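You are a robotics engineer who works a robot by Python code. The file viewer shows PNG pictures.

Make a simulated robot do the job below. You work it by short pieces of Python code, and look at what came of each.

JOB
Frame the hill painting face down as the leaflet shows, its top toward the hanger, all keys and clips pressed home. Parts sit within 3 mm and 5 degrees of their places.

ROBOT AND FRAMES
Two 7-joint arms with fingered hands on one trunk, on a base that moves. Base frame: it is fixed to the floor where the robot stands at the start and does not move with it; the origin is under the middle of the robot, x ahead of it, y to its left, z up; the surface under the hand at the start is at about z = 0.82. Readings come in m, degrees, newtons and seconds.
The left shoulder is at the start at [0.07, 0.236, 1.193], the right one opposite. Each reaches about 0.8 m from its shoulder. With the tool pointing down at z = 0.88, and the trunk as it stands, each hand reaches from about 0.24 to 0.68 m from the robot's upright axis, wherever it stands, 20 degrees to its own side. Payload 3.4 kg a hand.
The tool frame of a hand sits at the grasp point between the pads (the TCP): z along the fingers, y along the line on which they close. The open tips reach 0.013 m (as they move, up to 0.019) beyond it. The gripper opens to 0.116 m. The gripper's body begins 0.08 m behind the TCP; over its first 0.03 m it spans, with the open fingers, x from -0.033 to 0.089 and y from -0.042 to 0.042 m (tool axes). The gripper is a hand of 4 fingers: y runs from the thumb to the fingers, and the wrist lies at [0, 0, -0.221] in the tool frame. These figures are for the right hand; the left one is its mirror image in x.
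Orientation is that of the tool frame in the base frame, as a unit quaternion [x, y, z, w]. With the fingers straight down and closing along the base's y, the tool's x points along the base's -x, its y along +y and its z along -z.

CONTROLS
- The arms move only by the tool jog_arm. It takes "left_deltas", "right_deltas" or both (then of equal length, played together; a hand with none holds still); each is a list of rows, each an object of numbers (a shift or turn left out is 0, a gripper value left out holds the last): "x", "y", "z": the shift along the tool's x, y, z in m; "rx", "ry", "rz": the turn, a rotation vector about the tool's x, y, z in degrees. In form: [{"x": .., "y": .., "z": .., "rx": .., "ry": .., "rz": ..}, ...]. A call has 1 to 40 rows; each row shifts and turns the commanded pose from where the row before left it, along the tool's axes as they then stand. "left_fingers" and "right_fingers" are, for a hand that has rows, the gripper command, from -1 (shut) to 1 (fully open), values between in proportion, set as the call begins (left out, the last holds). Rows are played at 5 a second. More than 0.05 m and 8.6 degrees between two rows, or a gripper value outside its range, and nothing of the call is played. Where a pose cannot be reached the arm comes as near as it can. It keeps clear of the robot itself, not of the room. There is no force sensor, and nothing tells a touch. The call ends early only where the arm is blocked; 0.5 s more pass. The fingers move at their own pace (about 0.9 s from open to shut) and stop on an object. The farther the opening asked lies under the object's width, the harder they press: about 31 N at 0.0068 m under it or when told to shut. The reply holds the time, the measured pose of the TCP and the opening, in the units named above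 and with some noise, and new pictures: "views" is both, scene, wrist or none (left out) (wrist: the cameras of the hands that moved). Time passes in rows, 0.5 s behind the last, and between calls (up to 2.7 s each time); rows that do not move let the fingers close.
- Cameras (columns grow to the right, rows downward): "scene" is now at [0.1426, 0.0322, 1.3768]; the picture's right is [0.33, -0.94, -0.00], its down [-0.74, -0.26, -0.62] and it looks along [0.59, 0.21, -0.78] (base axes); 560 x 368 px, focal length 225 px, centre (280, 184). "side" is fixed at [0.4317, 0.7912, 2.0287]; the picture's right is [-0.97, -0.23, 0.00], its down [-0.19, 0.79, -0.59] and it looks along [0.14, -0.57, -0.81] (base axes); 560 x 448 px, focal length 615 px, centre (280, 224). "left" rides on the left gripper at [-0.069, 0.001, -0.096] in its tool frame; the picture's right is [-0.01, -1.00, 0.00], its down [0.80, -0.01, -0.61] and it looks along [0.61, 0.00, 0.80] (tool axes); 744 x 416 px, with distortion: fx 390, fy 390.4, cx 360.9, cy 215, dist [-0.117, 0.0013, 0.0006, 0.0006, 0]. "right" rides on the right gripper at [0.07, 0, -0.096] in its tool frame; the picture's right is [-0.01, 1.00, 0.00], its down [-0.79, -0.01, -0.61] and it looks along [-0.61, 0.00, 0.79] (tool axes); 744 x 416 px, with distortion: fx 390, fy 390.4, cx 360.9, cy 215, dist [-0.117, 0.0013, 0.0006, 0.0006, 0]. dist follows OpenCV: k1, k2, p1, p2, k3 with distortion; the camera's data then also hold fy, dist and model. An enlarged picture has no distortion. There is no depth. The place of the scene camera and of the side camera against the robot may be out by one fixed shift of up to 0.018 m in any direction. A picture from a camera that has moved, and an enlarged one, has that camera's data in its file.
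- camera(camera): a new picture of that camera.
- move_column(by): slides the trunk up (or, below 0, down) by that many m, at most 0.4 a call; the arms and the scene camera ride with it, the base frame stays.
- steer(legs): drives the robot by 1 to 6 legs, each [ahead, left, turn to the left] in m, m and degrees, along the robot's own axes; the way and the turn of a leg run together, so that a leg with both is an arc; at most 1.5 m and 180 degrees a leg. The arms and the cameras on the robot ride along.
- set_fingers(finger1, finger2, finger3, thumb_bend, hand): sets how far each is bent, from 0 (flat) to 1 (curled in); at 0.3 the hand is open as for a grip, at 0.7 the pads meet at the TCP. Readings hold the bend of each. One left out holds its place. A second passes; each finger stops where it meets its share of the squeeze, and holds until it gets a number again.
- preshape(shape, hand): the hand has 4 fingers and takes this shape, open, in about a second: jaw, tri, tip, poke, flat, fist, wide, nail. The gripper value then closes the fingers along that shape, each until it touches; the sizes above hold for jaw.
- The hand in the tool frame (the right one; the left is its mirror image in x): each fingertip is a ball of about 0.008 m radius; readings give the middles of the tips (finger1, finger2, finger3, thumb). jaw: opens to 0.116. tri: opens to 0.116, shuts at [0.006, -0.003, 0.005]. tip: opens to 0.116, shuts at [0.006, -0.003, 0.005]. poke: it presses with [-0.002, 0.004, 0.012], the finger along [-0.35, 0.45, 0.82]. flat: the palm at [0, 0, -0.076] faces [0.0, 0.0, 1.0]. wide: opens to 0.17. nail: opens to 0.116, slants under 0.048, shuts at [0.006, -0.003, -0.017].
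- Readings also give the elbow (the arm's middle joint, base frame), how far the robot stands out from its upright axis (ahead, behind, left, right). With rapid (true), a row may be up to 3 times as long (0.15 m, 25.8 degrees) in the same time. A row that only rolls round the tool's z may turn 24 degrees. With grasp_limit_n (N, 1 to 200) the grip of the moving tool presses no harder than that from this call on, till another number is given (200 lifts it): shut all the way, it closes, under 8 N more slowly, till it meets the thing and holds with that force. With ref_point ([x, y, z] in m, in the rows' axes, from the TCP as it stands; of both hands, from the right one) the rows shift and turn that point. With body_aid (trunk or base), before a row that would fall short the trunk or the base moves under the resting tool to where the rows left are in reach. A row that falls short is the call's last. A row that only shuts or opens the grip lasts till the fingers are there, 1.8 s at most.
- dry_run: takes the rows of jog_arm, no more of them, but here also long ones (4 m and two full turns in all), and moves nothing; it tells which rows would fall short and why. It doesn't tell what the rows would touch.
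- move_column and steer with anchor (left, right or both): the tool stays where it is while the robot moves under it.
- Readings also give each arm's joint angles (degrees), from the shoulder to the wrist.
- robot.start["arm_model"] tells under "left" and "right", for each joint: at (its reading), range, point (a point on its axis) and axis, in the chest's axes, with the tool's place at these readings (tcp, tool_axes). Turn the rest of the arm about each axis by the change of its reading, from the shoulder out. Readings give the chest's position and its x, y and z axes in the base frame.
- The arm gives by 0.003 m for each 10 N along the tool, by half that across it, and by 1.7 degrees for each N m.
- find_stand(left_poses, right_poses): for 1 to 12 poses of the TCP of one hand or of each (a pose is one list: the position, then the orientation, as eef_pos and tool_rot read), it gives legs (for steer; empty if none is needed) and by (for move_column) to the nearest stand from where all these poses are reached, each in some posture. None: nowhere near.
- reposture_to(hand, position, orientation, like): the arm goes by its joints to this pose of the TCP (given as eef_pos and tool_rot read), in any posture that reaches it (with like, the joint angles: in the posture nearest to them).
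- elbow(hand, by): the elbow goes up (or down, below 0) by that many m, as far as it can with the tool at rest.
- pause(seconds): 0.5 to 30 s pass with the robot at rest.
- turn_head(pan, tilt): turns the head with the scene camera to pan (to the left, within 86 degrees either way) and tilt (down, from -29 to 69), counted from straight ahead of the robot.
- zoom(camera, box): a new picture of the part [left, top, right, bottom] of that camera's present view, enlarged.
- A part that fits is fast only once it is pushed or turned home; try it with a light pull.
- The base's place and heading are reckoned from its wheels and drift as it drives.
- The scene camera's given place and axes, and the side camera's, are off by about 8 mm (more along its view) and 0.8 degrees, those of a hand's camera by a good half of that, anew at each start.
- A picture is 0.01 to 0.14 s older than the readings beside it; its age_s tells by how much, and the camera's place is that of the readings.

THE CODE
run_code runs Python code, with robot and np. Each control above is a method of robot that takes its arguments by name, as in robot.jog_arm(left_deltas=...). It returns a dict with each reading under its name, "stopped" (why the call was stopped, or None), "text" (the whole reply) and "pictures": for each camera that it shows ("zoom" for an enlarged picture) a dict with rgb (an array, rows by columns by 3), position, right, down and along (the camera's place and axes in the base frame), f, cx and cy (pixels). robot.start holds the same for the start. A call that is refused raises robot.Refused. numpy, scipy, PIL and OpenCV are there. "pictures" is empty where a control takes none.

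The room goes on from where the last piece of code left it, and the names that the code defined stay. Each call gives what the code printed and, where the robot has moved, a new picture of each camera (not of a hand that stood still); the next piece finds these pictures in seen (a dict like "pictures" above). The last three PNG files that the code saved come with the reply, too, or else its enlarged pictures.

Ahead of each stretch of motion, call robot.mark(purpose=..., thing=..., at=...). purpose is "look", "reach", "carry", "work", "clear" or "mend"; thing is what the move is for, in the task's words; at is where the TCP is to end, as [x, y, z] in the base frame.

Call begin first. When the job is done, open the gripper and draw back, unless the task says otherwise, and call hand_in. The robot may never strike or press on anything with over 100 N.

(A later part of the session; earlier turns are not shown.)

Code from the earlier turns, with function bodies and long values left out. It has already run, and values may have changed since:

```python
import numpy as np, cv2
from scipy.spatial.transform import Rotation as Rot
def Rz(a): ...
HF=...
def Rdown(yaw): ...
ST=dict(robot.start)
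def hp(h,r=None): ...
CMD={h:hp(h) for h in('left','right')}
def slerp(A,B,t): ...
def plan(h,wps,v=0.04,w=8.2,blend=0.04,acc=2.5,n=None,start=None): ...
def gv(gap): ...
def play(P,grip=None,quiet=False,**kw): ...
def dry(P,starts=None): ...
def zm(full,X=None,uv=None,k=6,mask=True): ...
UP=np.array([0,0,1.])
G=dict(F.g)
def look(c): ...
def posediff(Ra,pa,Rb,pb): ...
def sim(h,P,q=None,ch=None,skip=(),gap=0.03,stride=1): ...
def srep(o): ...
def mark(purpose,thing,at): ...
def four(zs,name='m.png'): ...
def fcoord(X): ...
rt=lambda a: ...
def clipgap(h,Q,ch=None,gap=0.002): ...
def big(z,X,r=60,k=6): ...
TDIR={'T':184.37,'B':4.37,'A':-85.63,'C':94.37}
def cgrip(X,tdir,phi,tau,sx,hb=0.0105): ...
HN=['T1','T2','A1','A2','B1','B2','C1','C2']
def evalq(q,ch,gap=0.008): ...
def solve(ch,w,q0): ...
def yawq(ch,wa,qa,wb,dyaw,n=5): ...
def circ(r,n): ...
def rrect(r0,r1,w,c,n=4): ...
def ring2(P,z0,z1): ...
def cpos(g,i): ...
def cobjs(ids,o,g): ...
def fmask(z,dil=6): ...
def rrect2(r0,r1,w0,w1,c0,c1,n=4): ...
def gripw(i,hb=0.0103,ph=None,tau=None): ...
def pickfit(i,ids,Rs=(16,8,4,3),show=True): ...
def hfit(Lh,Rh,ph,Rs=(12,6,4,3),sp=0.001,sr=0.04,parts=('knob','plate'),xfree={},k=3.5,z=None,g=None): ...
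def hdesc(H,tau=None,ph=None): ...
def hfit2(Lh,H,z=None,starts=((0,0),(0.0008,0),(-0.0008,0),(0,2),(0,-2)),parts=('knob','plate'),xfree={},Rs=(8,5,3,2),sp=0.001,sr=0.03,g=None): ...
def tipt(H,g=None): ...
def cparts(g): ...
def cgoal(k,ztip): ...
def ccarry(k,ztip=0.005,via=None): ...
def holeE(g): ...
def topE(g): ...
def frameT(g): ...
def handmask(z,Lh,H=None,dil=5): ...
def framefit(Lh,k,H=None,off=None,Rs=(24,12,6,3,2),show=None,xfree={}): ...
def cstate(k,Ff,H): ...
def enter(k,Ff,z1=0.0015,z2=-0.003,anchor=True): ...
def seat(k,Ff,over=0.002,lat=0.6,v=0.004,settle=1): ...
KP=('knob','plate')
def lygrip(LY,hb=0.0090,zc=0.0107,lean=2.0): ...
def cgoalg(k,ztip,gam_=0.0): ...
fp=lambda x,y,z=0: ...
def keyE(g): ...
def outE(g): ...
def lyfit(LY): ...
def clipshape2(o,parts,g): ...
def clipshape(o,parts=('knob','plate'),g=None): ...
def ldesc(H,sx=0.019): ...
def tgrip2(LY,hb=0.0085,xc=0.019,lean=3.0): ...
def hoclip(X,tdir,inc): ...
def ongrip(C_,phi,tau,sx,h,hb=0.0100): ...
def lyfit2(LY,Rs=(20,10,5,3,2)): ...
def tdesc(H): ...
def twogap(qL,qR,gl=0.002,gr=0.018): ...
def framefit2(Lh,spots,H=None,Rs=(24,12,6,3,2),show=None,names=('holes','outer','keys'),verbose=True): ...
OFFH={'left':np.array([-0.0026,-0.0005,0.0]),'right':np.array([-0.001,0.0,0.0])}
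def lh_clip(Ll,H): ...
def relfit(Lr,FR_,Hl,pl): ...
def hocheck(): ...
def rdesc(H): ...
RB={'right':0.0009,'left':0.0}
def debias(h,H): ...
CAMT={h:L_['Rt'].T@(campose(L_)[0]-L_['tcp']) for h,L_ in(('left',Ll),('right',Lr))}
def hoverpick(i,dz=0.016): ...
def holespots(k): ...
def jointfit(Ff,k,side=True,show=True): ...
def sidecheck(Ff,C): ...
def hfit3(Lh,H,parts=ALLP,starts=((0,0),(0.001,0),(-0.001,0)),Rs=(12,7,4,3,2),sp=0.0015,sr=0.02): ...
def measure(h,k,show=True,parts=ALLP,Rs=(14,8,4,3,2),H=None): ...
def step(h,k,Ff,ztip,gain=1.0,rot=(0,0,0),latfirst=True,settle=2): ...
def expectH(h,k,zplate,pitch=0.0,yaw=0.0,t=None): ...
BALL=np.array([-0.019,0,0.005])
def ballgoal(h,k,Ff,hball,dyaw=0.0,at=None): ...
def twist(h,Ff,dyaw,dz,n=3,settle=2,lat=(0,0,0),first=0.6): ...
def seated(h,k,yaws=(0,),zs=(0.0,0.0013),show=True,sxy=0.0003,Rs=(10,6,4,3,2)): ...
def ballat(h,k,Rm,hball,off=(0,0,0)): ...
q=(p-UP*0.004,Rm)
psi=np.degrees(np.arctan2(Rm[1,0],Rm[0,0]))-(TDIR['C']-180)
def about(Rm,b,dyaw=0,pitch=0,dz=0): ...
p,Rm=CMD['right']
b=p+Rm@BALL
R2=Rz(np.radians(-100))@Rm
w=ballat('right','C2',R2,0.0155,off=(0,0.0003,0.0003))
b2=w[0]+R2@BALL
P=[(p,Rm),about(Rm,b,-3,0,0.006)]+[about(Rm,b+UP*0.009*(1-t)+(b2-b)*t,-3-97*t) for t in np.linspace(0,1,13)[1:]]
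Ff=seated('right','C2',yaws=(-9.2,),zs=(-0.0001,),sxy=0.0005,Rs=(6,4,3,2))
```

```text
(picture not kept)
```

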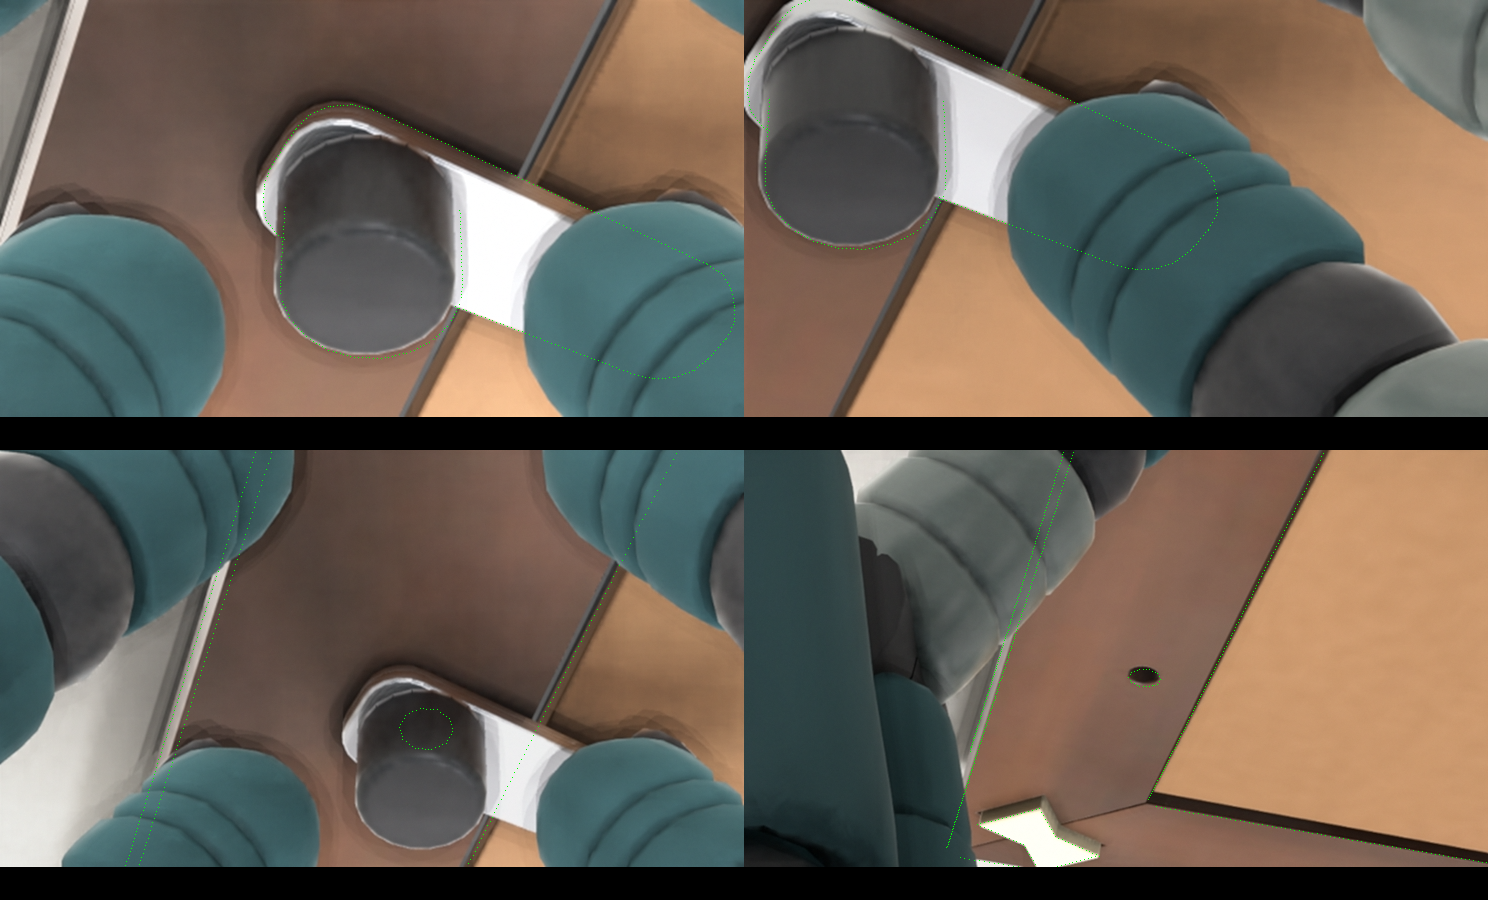

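```python
p,Rm=CMD['right']; q=(p+UP*(0.0093-0.0139),Rm); mark('mend','first clip, to lever it out and set it square',q[0])
play({'right':[q,q]},quiet=True)
play({'right':[q,q]},{'right':-1},quiet=True,grasp_limit_n=25); print(ST['right_fingertips'],ST['time_s'])
Ff=seated('right','C2',yaws=(-9.2,),zs=(-0.0001,),sxy=0.0007,Rs=(10,6,4,3,2))
print(fcoord(Ff.t+Ff.Rt@np.array(ST['right_fingertips'][0])).round(1),fcoord(Ff.t+Ff.Rt@np.array(ST['right_fingertips'][3])).round(1))
```

```text
[[0.0193, 0.0056, 0.0049], [-0.0184, 0.0089, 0.0041], [-0.0195, -0.0125, 0.0033], [0.0196, -0.0034, 0.0044]] 534.4
right true-cmd [-0.54  2.06  0.26] [ 0.5  -0.19 -0.12] true-read [-4.82 -0.27  0.67] [ 0.03 -0.09 -0.5 ]  sd [0.04, 0.06, 0.15]
   plate [ 0.09 -0.47 -0.81] rpy [-0.06  0.23 -9.66] 53
   ball over hole [ 2.13 -0.57 10.98]
[ -85.4 -133.5   10.3] [ -82.6 -142.1   10.8]
at 534 s; pictures: scene, right, side, t.png, m.png
```

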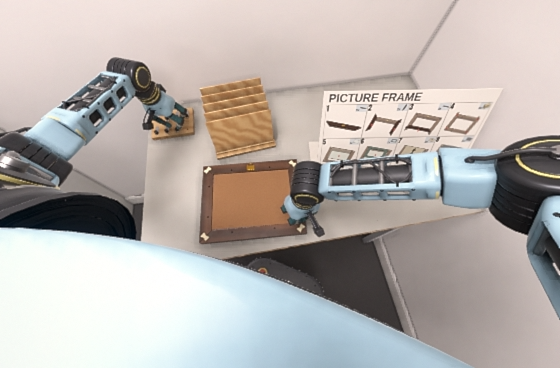

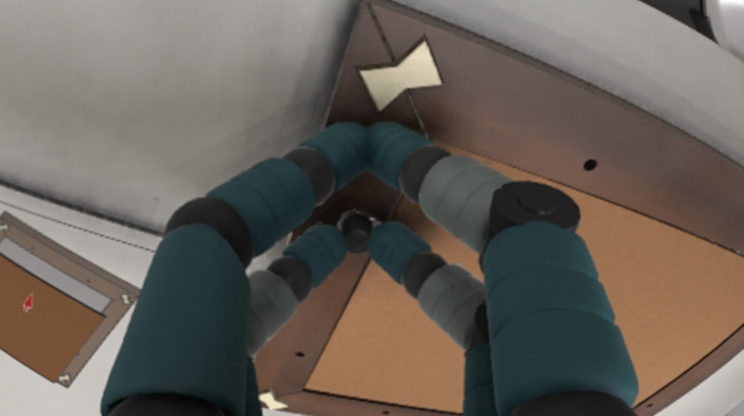

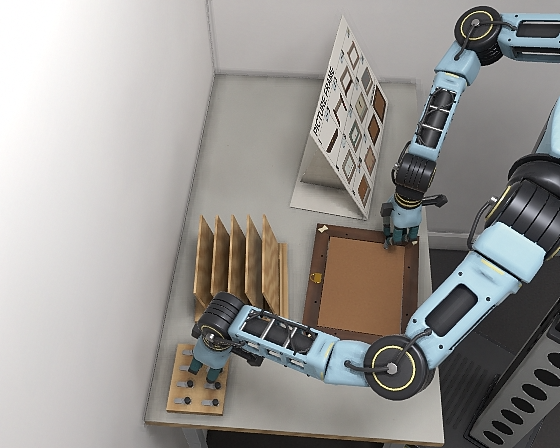

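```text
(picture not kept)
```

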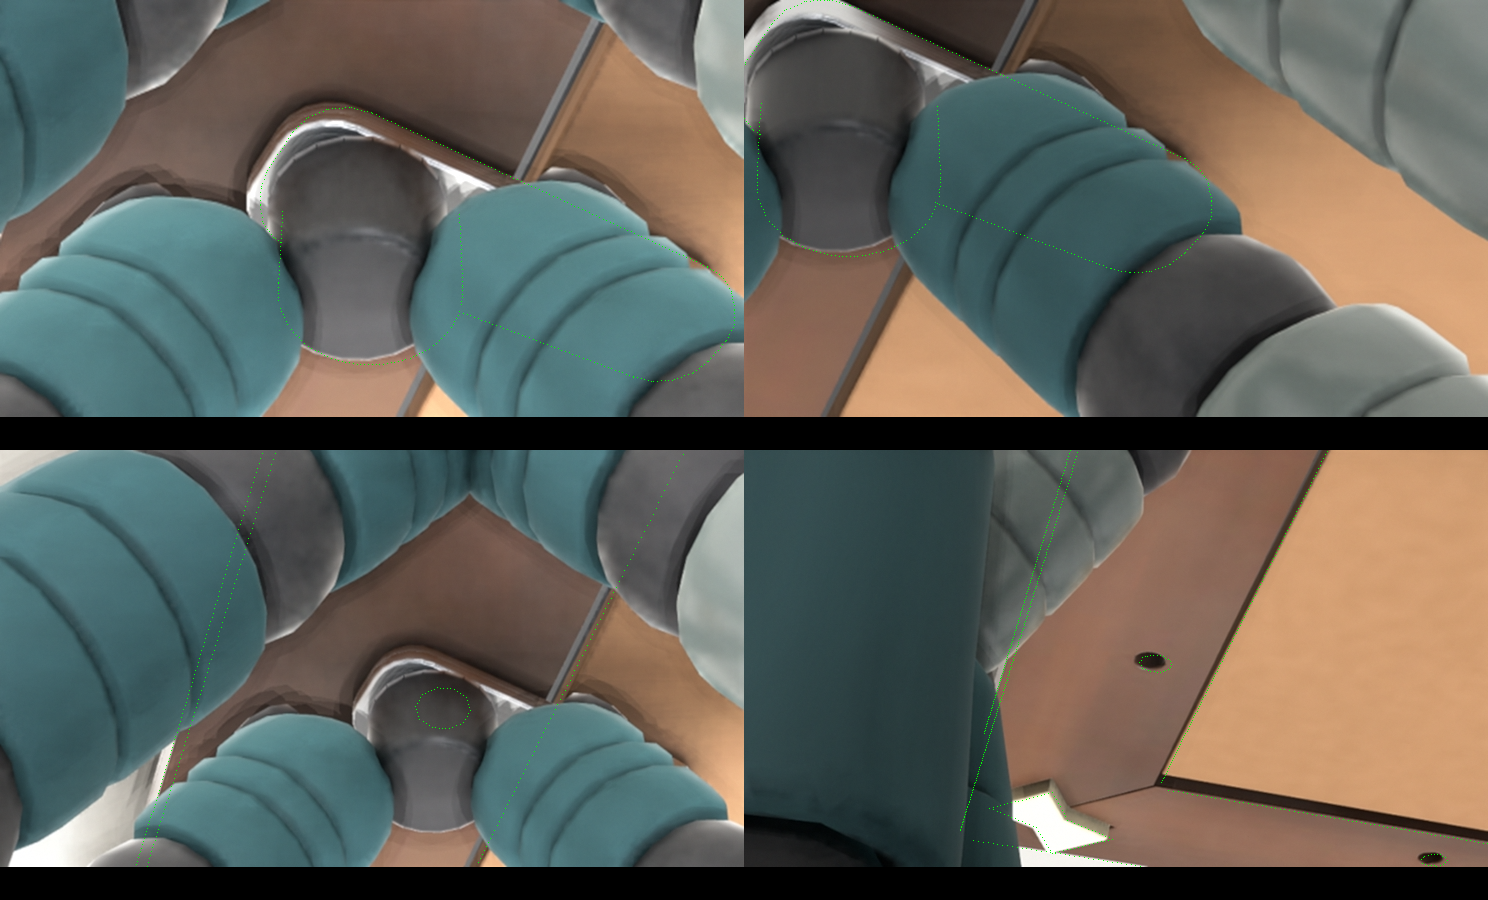

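```python
LV=(CMD['right'][1].copy(),CMD['right'][0]+CMD['right'][1]@BALL); CL=Ff.C
def lever(a0,a1,z0,z1,n=3):
    P=[about(LV[0],LV[1],0,-(a0+(a1-a0)*t),z0+(z1-z0)*t**2) for t in np.linspace(0,1,n+1)[1:]]; play({'right':P+[P[-1]]},quiet=True); print(ST['right_fingertips'],ST['time_s'],posediff(CMD['right'][1],CMD['right'][0],*hp('right')[::-1]))
def peek(h,k,dz=0.003):
    Lh=look(h); p,Rm=hp(h); X=Lh['tcp']+Lh['Rt']@BALL-UP*0.008; zs=[zm(Lh,X,k=5.5,mask=False),zm(Lh,X+Lh['Rt']@[0.03,0,0],k=3,mask=False)]
    four([z['rgb'] for z in zs]+[Lh['rgb'],zm(look('side'),HF[k](G),k=6,mask=False)['rgb'][16:432]])
print(posediff(CMD['right'][1],CMD['right'][0],*hp('right')[::-1]))
lever(0,9,0,0.0015)
try: peek('right','C2')
except Exception as e: print('peek',e)
```

```text
(array([ 4.28,  2.32, -0.41]), array([ 0.47, -0.11,  0.38]))
[[0.0193, 0.0056, 0.0049], [-0.0185, 0.0026, 0.002], [-0.0189, -0.008, 0.0023], [0.0193, -0.0039, 0.0049]] 535.8 (array([4.21, 1.78, 3.23]), array([0.2 , 0.36, 0.43]))
at 536 s; pictures: scene, right, side, t.png, m.png
```

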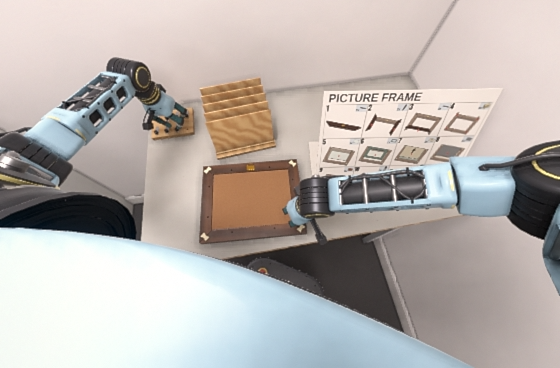

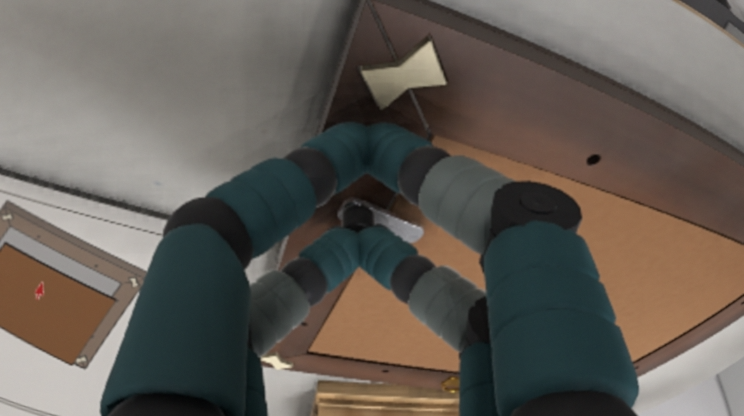

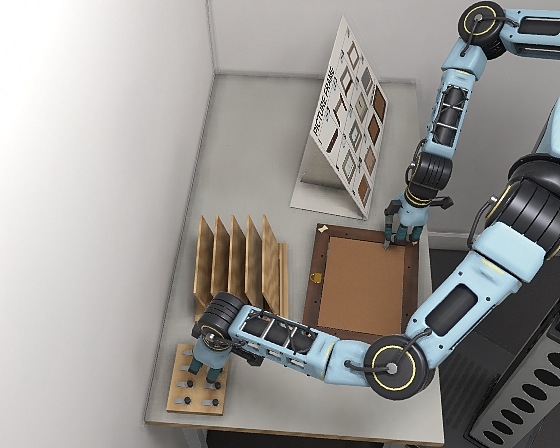

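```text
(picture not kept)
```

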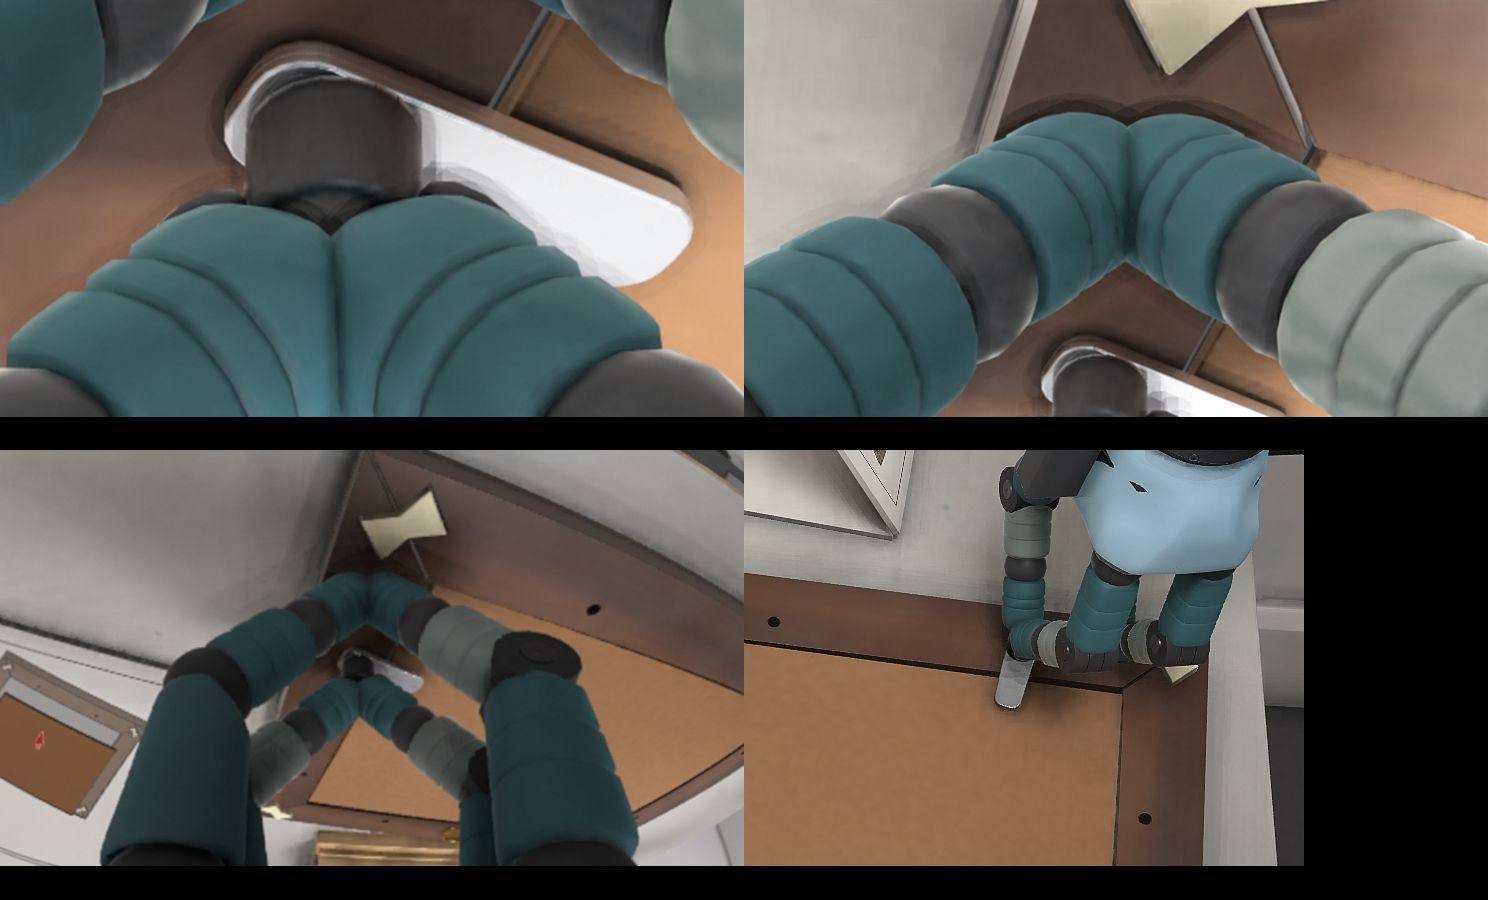

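```python
BALLN=np.array([0.019,0,0.005]); p,Rm=CMD['right']; X=HF['C2'](G)
Rn=Rdown(TDIR['C']-20); print('psi',np.degrees(np.arctan2(Rn[1,0],Rn[0,0]))-(TDIR['C']-180))
w=(X+UP*0.019-Rn@BALLN-np.array([0,0.001,-0.0005]),Rn)
P=plan('right',[(p+UP*0.012,slerp(Rm,Rn,0.08)),(w[0]+UP*0.008,slerp(Rm,Rn,0.9)),w],v=0.015,w=8.4,blend=0.006)
print(len(P),srep(sim('right',P,gap=0.018)),dry({'right':P}))
for p_,R_ in P: print([fcoord(p_+R_@[sx,sy,0.005]).round(0).tolist() for sx in(0.019,-0.019) for sy in(0.017,-0.017)])
```

```text
psi -20.0
9 ({'e': 0.0, 'lim': 16.978, 'leaf': 0.049, 'table': 0.055}, [80.0, -6.0, -124.0, 87.0, 80.0, -57.0, -88.0]) every row is in reach
[[-88.0, -125.0, 8.0], [-76.0, -157.0, 9.0], [-53.0, -112.0, 15.0], [-41.0, -144.0, 15.0]]
[[-88.0, -126.0, 17.0], [-74.0, -157.0, 18.0], [-54.0, -111.0, 23.0], [-40.0, -142.0, 23.0]]
[[-85.0, -125.0, 19.0], [-67.0, -154.0, 20.0], [-53.0, -105.0, 24.0], [-35.0, -134.0, 25.0]]
[[-81.0, -124.0, 21.0], [-59.0, -150.0, 22.0], [-52.0, -100.0, 25.0], [-30.0, -126.0, 26.0]]
[[-76.0, -123.0, 23.0], [-51.0, -146.0, 24.0], [-51.0, -95.0, 26.0], [-26.0, -118.0, 27.0]]
[[-71.0, -122.0, 25.0], [-43.0, -141.0, 26.0], [-50.0, -91.0, 27.0], [-22.0, -110.0, 27.0]]
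[[-66.0, -121.0, 26.0], [-36.0, -136.0, 27.0], [-49.0, -87.0, 27.0], [-19.0, -102.0, 28.0]]
[[-64.0, -122.0, 22.0], [-33.0, -135.0, 22.0], [-50.0, -87.0, 22.0], [-19.0, -100.0, 22.0]]
[[-64.0, -123.0, 20.0], [-32.0, -135.0, 20.0], [-51.0, -87.0, 20.0], [-19.0, -99.0, 20.0]]
at 536 s; pictures: scene, side
```

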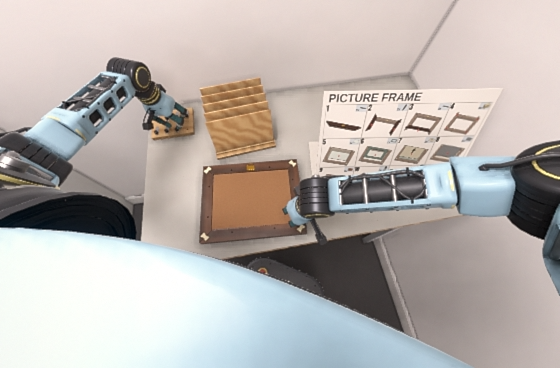

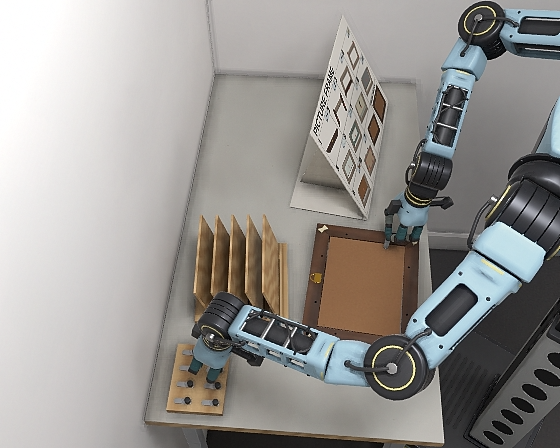

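```python
mark('mend','first clip, to lever it out and set it square',w[0]); BALLF=np.array([-0.019,0,0.005]); BALL=BALLN
play({'right':P+[P[-1]]*2},{'right':gv(0.018)},quiet=True); print(ST['right_fingertips'],ST['time_s'])
OFFH['right']=np.array([-0.005,-0.0003,0.0])
Ff=seated('right','C2',yaws=(-9.2,),zs=(-0.0001,),sxy=0.0007,Rs=(10,6,4,3,2))
```

```text
[[0.0191, 0.017, 0.005], [-0.019, 0.0171, 0.0038], [-0.0193, -0.017, 0.0061], [0.0182, -0.0169, 0.0048]] 538.1
right true-cmd [-0.22 -0.4   0.49] [-0.11  0.02  0.07] true-read [-5.41 -1.57  0.36] [-0.31  0.3  -0.14]  sd [0.08, 0.07, 0.13]
   plate [ 0.27 -0.46 -1.32] rpy [ 0.11  1.38 -9.14] 128
   ball over hole [-1.39  0.3  20.02]
at 538 s; pictures: scene, right, side, t.png, m.png
```

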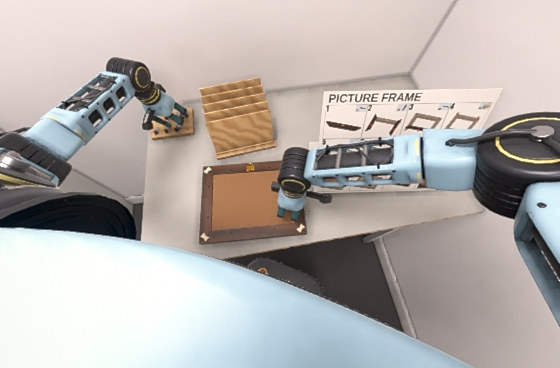

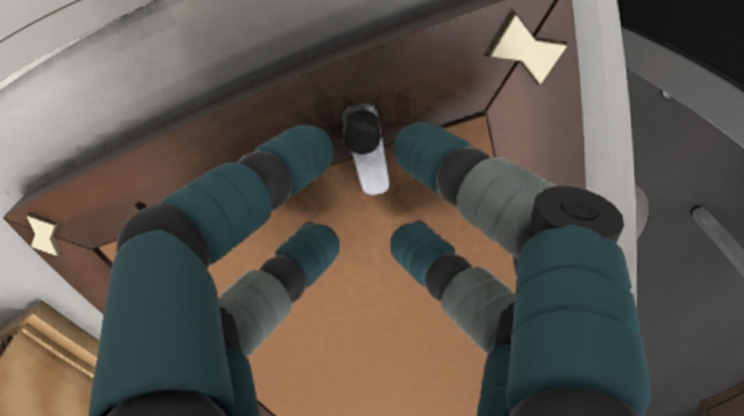

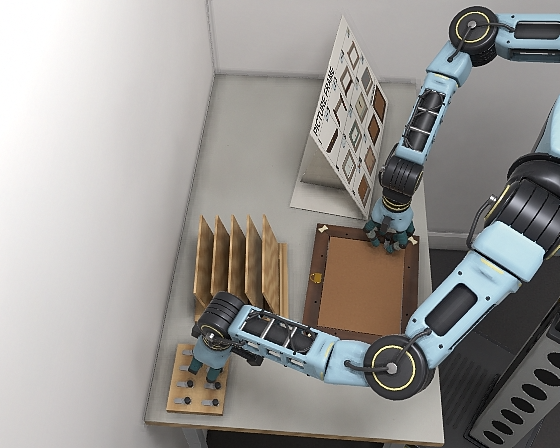

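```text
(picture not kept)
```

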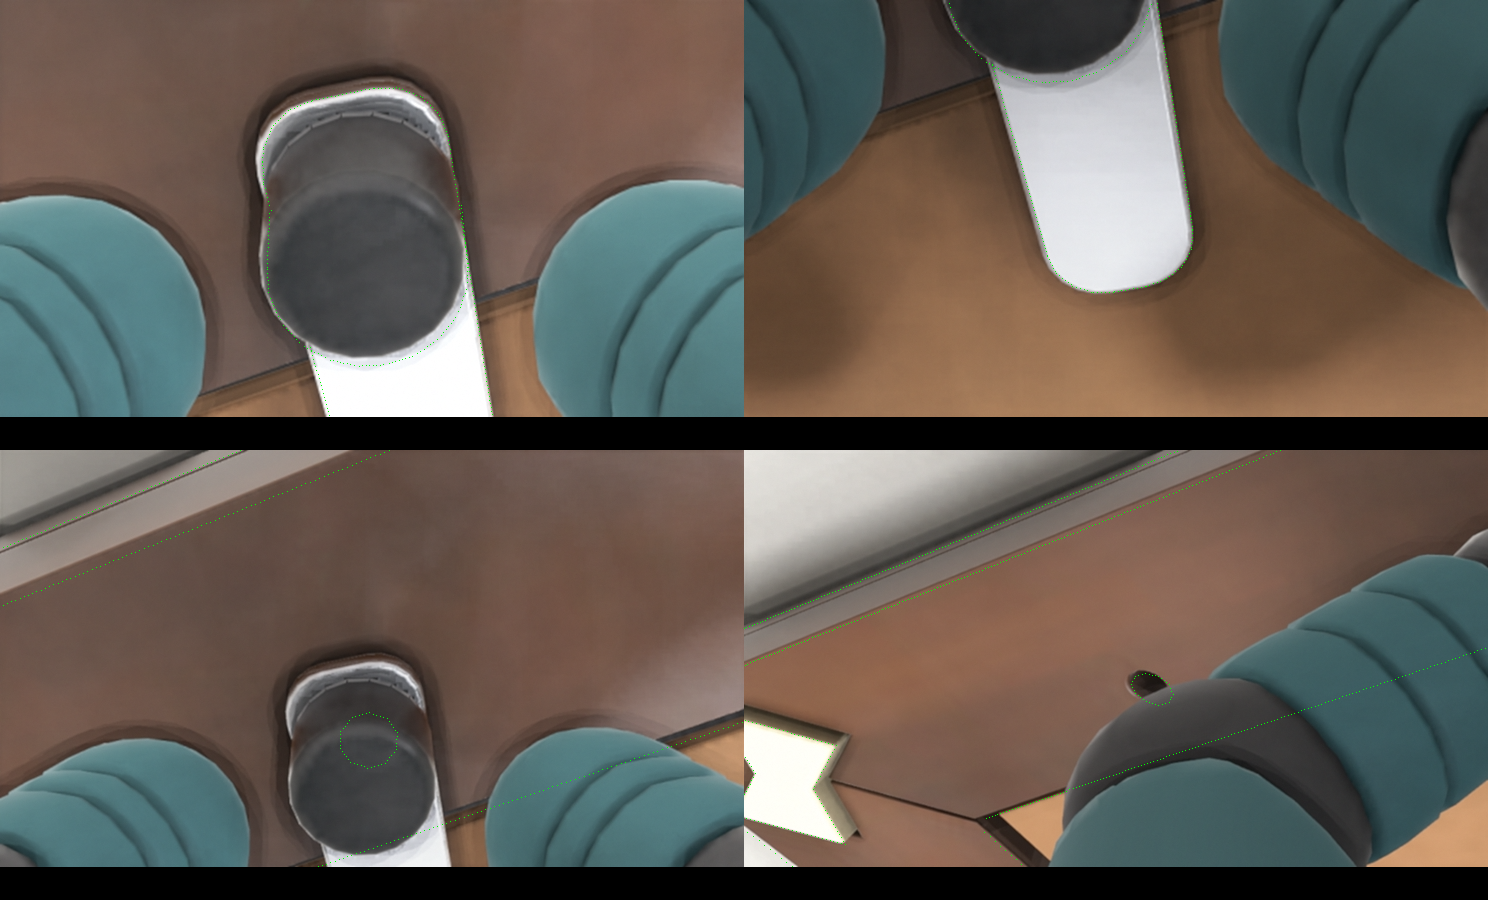

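```python
def clipin(h,H,Rs=(12,7,4,3,2),starts=((0,0),(0.001,0),(-0.001,0),(-0.002,0)),parts=KP,show=True):
    Lh=look(h); F=hfit3(Lh,H,parts=parts,Rs=Rs,starts=starts); Hd=debias(h,F.H); Rm=Lh['Rt']
    print('ball in clip',(Hd[0].T@(BALL-Hd[1])*1000).round(2),'raw',(F.H[0].T@(BALL-F.H[1])*1000).round(2),'clip rpy in world',np.degrees(Rot.from_matrix(Rm@Hd[0]).as_rotvec()).round(1),[round(f.sc) for f in F.all])
    if show: four([np.array(F.draw(z_,['H'],scale=1)) for z_ in(F.z,F.z2)])
    F.Hd=Hd; return F
Fc=clipin('right',(Ff.H[0],Ff.H[1]+np.array([0,-0.0003,-0.0012])))
print(RB,CAMT)
```

```text
ball in clip [-0.69  0.74 19.87] raw [-0.63  0.73 19.73] clip rpy in world [ 0.5  0.8 85.3] [157, 157, 132, 104]
{'right': 0.00015, 'left': 0.0} {'left': array([-0.0734, -0.0042, -0.0929]), 'right': array([ 0.0731, -0.0003, -0.0974])}
at 538 s; pictures: t.png, m.png
```

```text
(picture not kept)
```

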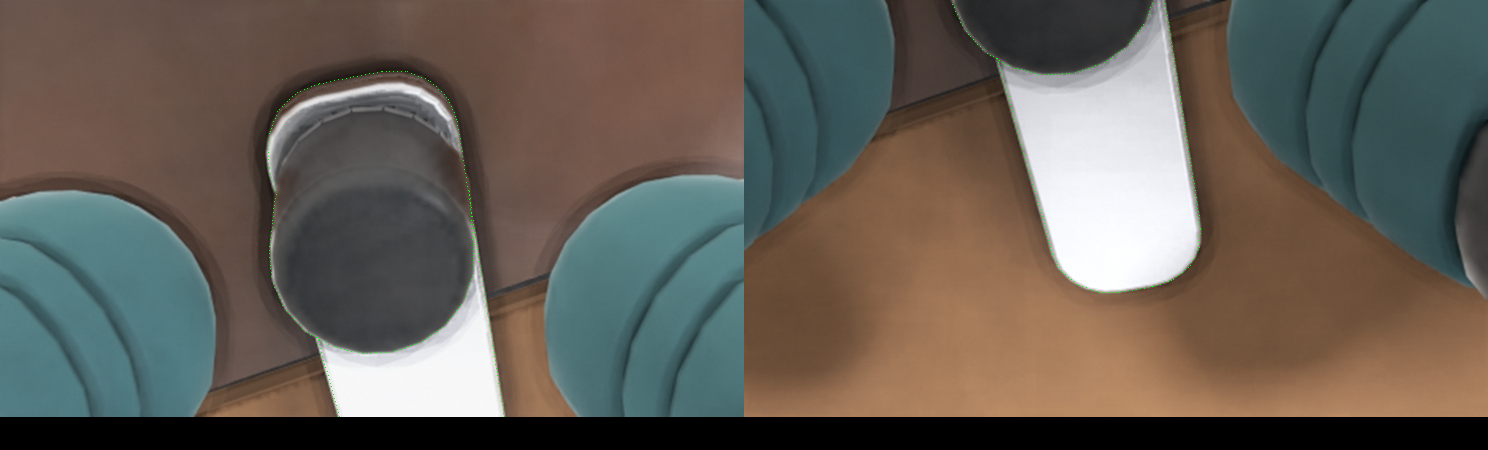

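```python
p,Rm=CMD['right']; Rc=Rm@Fc.Hd[0]; d=Rc@(np.array([0.0004,0,0.0072])-Fc.Hd[0].T@(BALL-Fc.Hd[1])); d[2]=0.0072-0.01987; print(d)
q=(p+d,Rm); mark('mend','first clip, to lever it out and set it square',q[0])
play({'right':[(p+d*[0.8,0.8,0.4],Rm),(p+d*[1,1,0.85],Rm),q,q]},quiet=True); print(ST['right_fingertips'],ST['time_s'])
Fc=clipin('right',(Fc.H[0],Fc.H[1]-Rm.T@d))
```

```text
[ 0.0006  0.0009 -0.0127]
[[0.0191, 0.017, 0.005], [-0.019, 0.0171, 0.0038], [-0.0193, -0.017, 0.0061], [0.0182, -0.0169, 0.0048]] 539.0
ball in clip [1.04 0.4  9.01] raw [1.11 0.38 8.87] clip rpy in world [ 0.7  0.7 85.2] [150, 133, 128, 94]
at 539 s; pictures: scene, right, side, t.png, m.png
```

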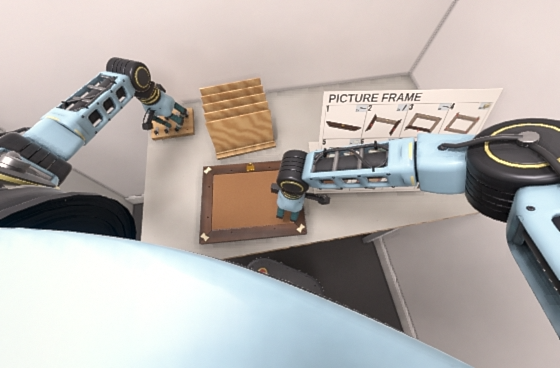

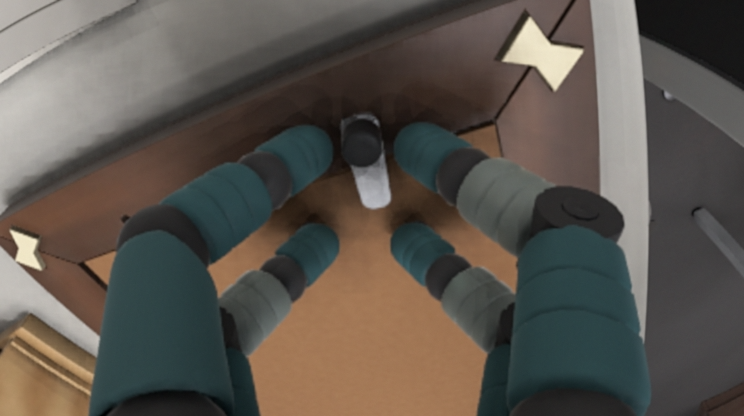

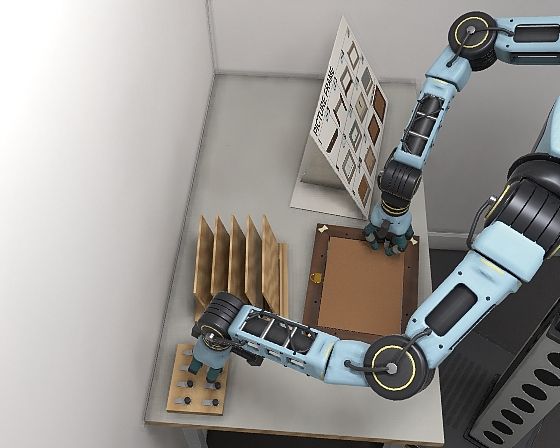

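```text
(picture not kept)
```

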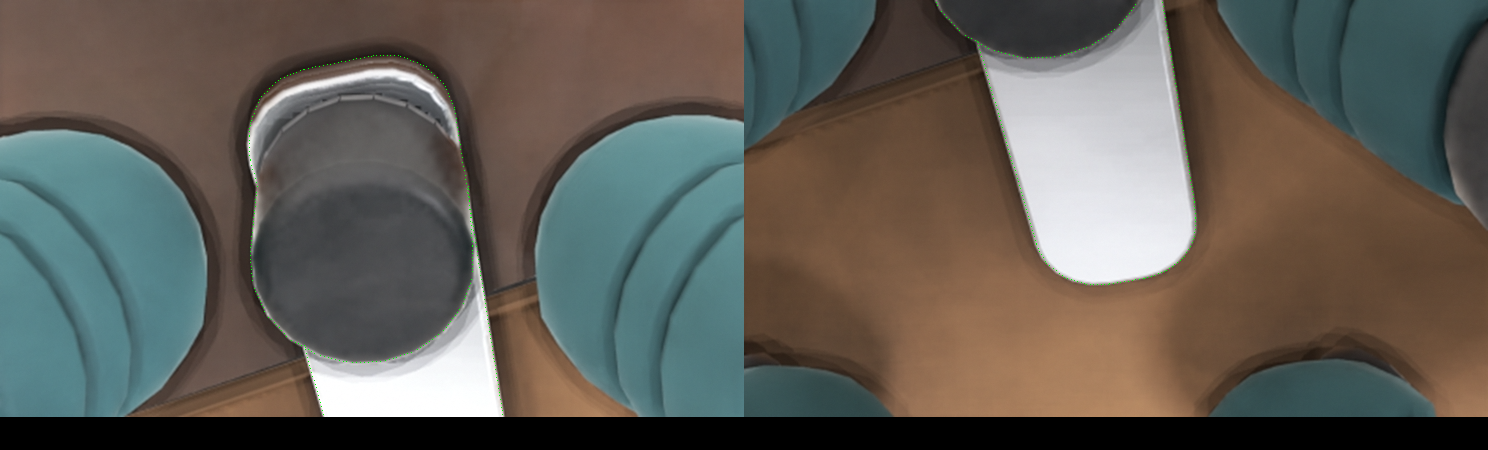

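```python
p,Rm=CMD['right']; d=Rm@np.array([0.0004,0,0])-UP*0.0025; q=(p+d,Rm); H0=(Fc.H[0],Fc.H[1]-Rm.T@d*0.6)
play({'right':[q,q]},quiet=True)
play({'right':[q,q]},{'right':-1},quiet=True,grasp_limit_n=22); print(ST['right_fingertips'],ST['time_s'],posediff(CMD['right'][1],CMD['right'][0],*hp('right')[::-1]))
Fc=clipin('right',H0)
```

```text
[[0.0191, 0.0132, 0.0039], [-0.0193, 0.0087, 0.0048], [-0.0188, -0.0055, 0.005], [0.0182, -0.0128, 0.0056]] 540.5 (array([ 4.27, -0.29,  2.6 ]), array([-0.16,  0.02,  0.36]))
ball in clip [1.19 0.58 8.94] raw [1.25 0.56 8.8 ] clip rpy in world [ 0.6  0.3 85.3] [111, 111, 100, 97]
at 541 s; pictures: scene, right, side, t.png, m.png
```

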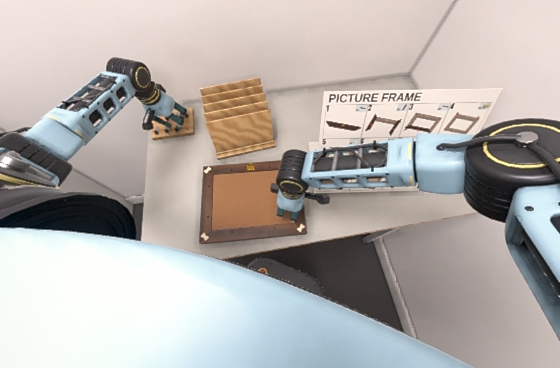

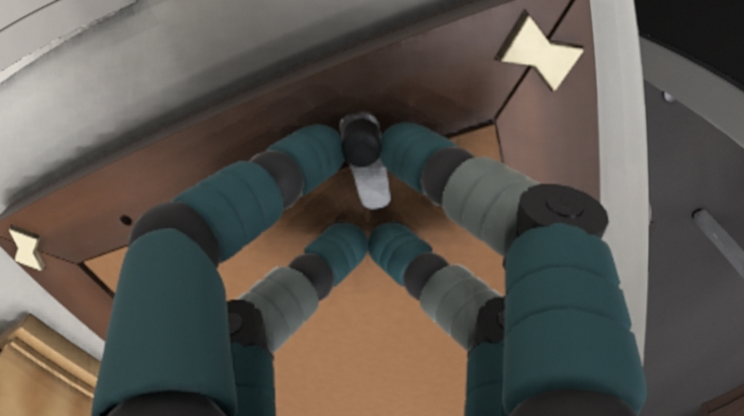

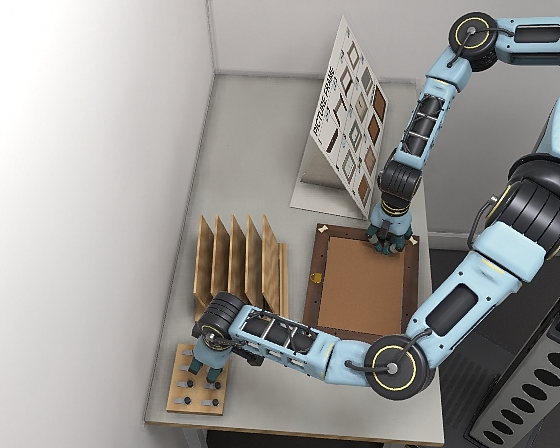

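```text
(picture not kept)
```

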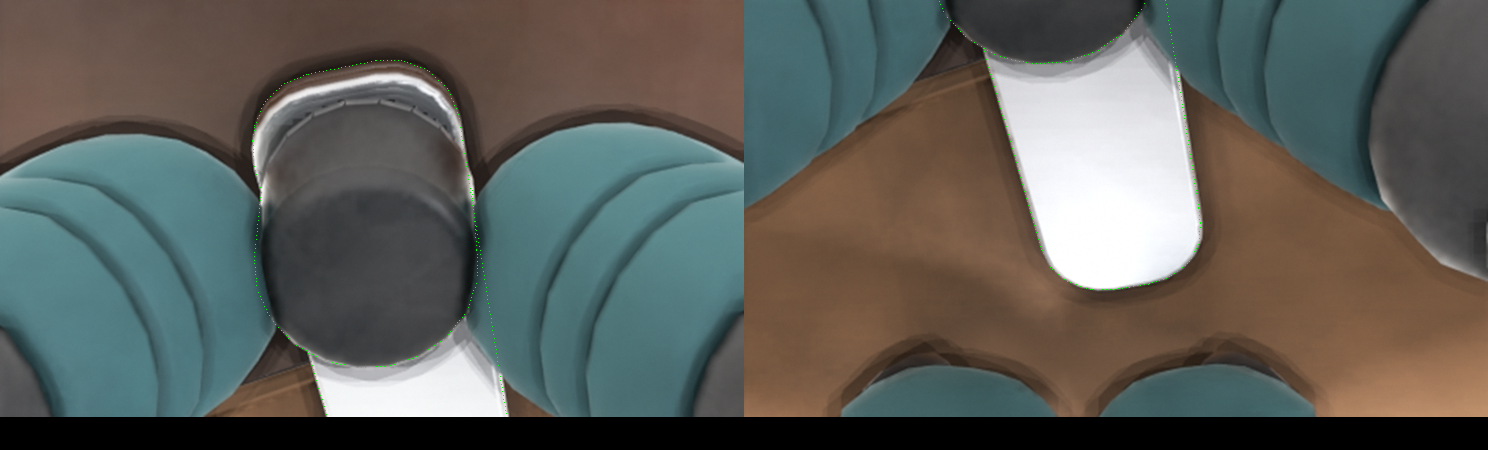

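```python
p,Rm=CMD['right']; LV=(Rm.copy(),p+Rm@BALL+UP*0.002)
q=about(LV[0],LV[1]); play({'right':[q,q,q]},{'right':-1},quiet=True,grasp_limit_n=28); print(ST['right_fingertips'],ST['time_s'],posediff(CMD['right'][1],CMD['right'][0],*hp('right')[::-1]))
Fc=clipin('right',Fc.H)
```

```text
[[0.0193, 0.0102, 0.0034], [-0.0198, 0.0057, 0.0035], [-0.0192, -0.0031, 0.0039], [0.019, -0.0102, 0.0035]] 541.3 (array([5.42, 2.49, 0.1 ]), array([0.09, 0.07, 0.36]))
ball in clip [ 1.97 -0.08  7.76] raw [ 2.03 -0.09  7.62] clip rpy in world [ 0.7  0.1 85.2] [88, 73, 69, 65]
at 541 s; pictures: scene, side, t.png, m.png
```

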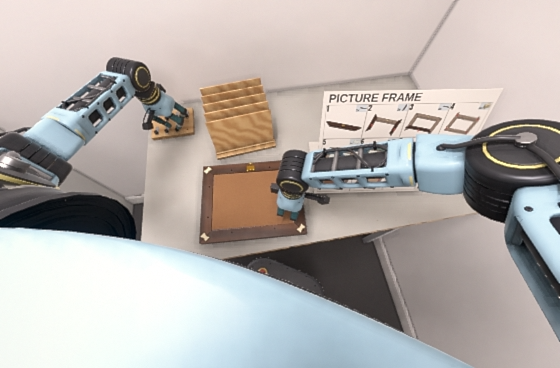

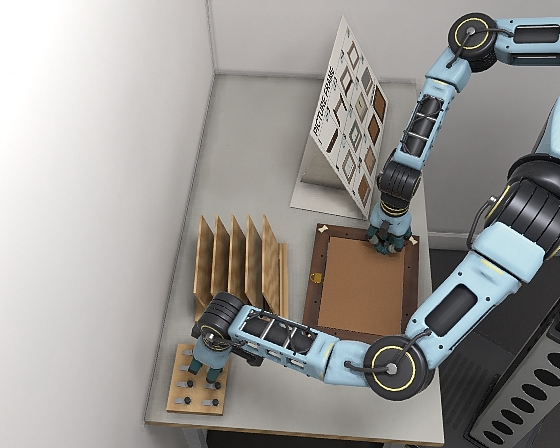

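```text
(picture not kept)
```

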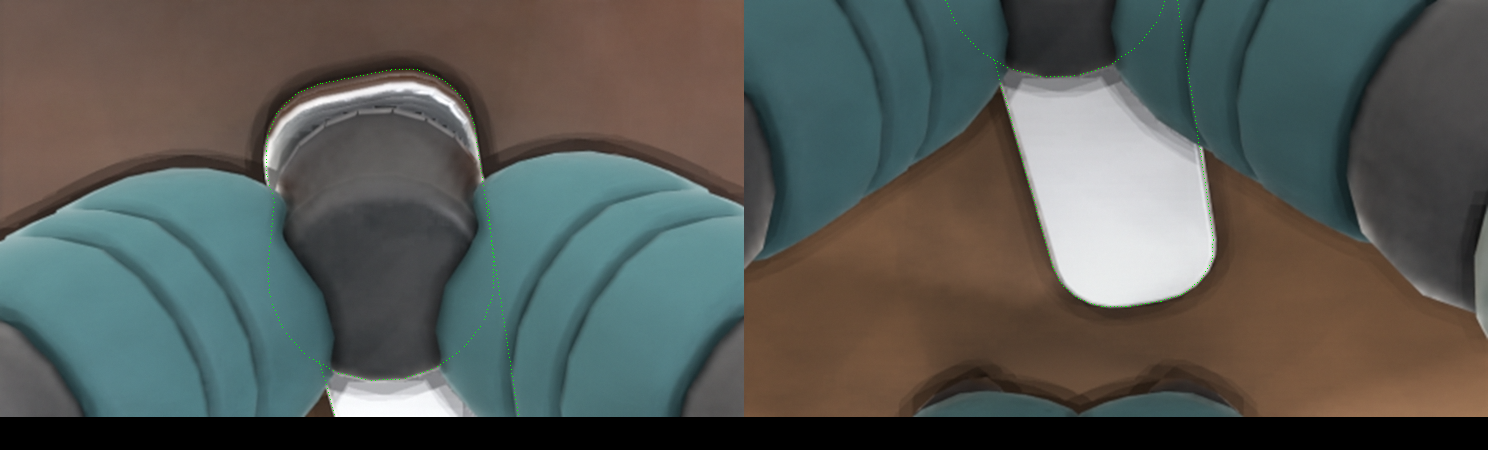

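```python
p,Rm=CMD['right']; d=Rm@np.array([0.0023,0,0]); d[2]=0; q=(p+d,Rm); H0=(Fc.H[0],Fc.H[1]-Rm.T@d)
play({'right':[(p,Rm),q,q]},{'right':gv(0.0135)},quiet=True); print(ST['right_fingertips'])
Fc=clipin('right',H0,show=False)
```

```text
[[0.0193, 0.013, 0.0031], [-0.0191, 0.0081, 0.0042], [-0.0188, -0.0069, 0.0043], [0.0182, -0.0123, 0.0038]]
ball in clip [0.67 0.26 7.42] raw [0.73 0.25 7.28] clip rpy in world [ 0.4  0.1 85.3] [123, 122, 95, 83]
at 543 s; pictures: scene, right, side, t.png
```

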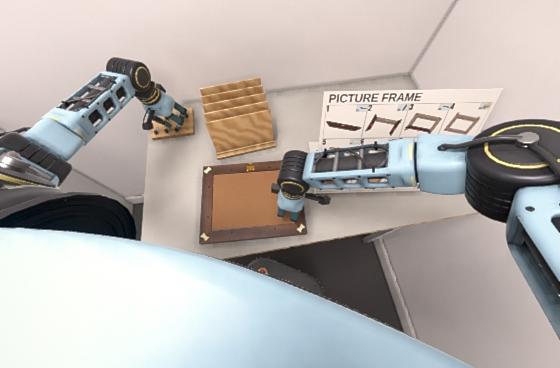

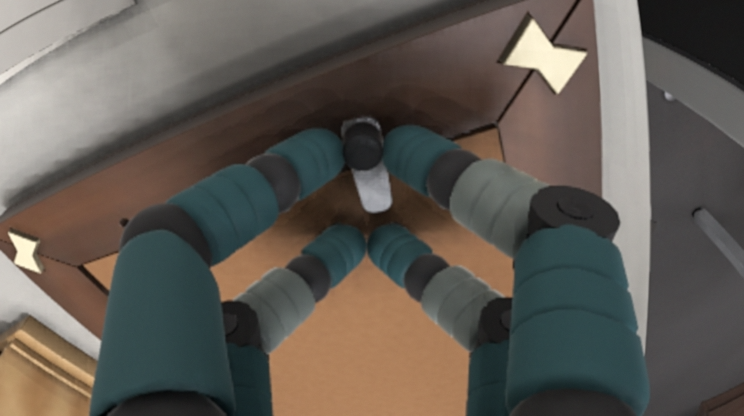

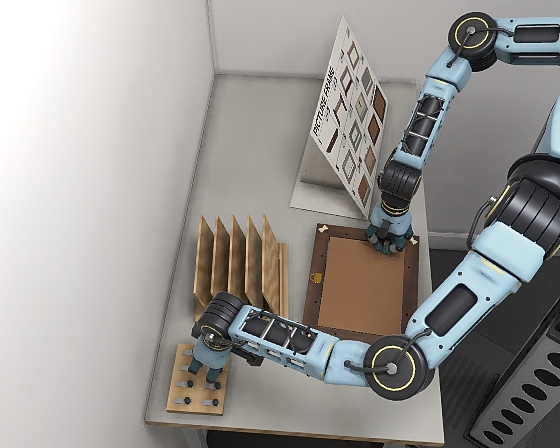

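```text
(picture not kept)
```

```python
p,Rm=CMD['right']; d=Rm@np.array([0.0007,0,0]); d[2]=0; q=(p+d,Rm); H0=(Fc.H[0],Fc.H[1]-Rm.T@d)
play({'right':[q,q,q]},{'right':-1},quiet=True,grasp_limit_n=28); print(ST['right_fingertips'])
Fc=clipin('right',H0,show=False); LV=(Rm.copy(),q[0]+Rm@BALL)
def turnH(H,a):
    Rr=Rot.from_rotvec([0,-np.radians(a),0]).as_matrix(); return Rr@H[0],BALL+Rr@(H[1]-BALL)
if abs((Fc.Hd[0].T@(BALL-Fc.Hd[1]))[0])<0.0012 and ST['right_fingertips'][0][1]<0.0115:
    lever(0,-6,0,0.001); Fc=clipin('right',turnH(Fc.H,6))
```

```text
[[0.0188, 0.0086, 0.0037], [-0.0183, 0.0054, 0.0029], [-0.0187, -0.0038, 0.0042], [0.0185, -0.012, 0.0014]]
ball in clip [-0.58  1.4   7.25] raw [-0.51  1.38  7.11] clip rpy in world [ 0.6  0.2 85.3] [89, 68, 22, 18]
[[0.0188, 0.0086, 0.0037], [-0.0183, 0.0054, 0.0029], [-0.0189, -0.0031, 0.0031], [0.0185, -0.012, 0.0014]] 544.5 (array([4.85, 1.8 , 2.11]), array([ 0.9 , -0.24,  0.11]))
ball in clip [-0.02  1.23  6.22] raw [0.04 1.22 6.08] clip rpy in world [-0.5  0.4 84.8] [105, 90, 64, 62]
at 545 s; pictures: scene, right, side, t.png, m.png
```

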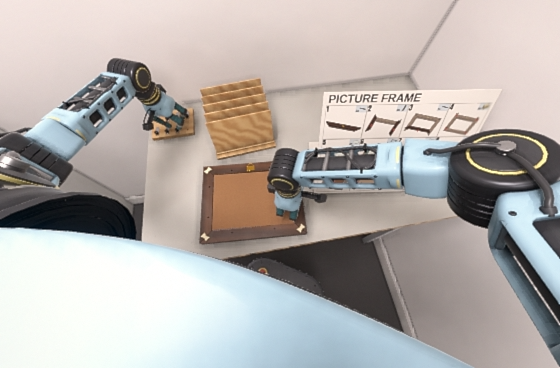

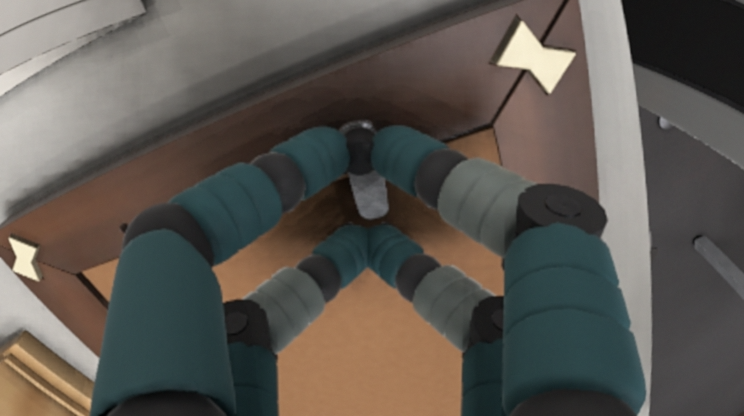

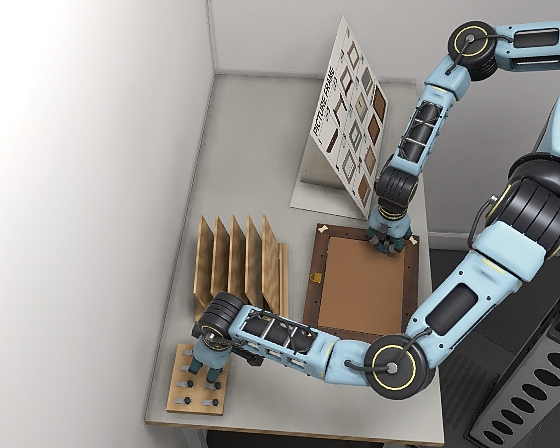

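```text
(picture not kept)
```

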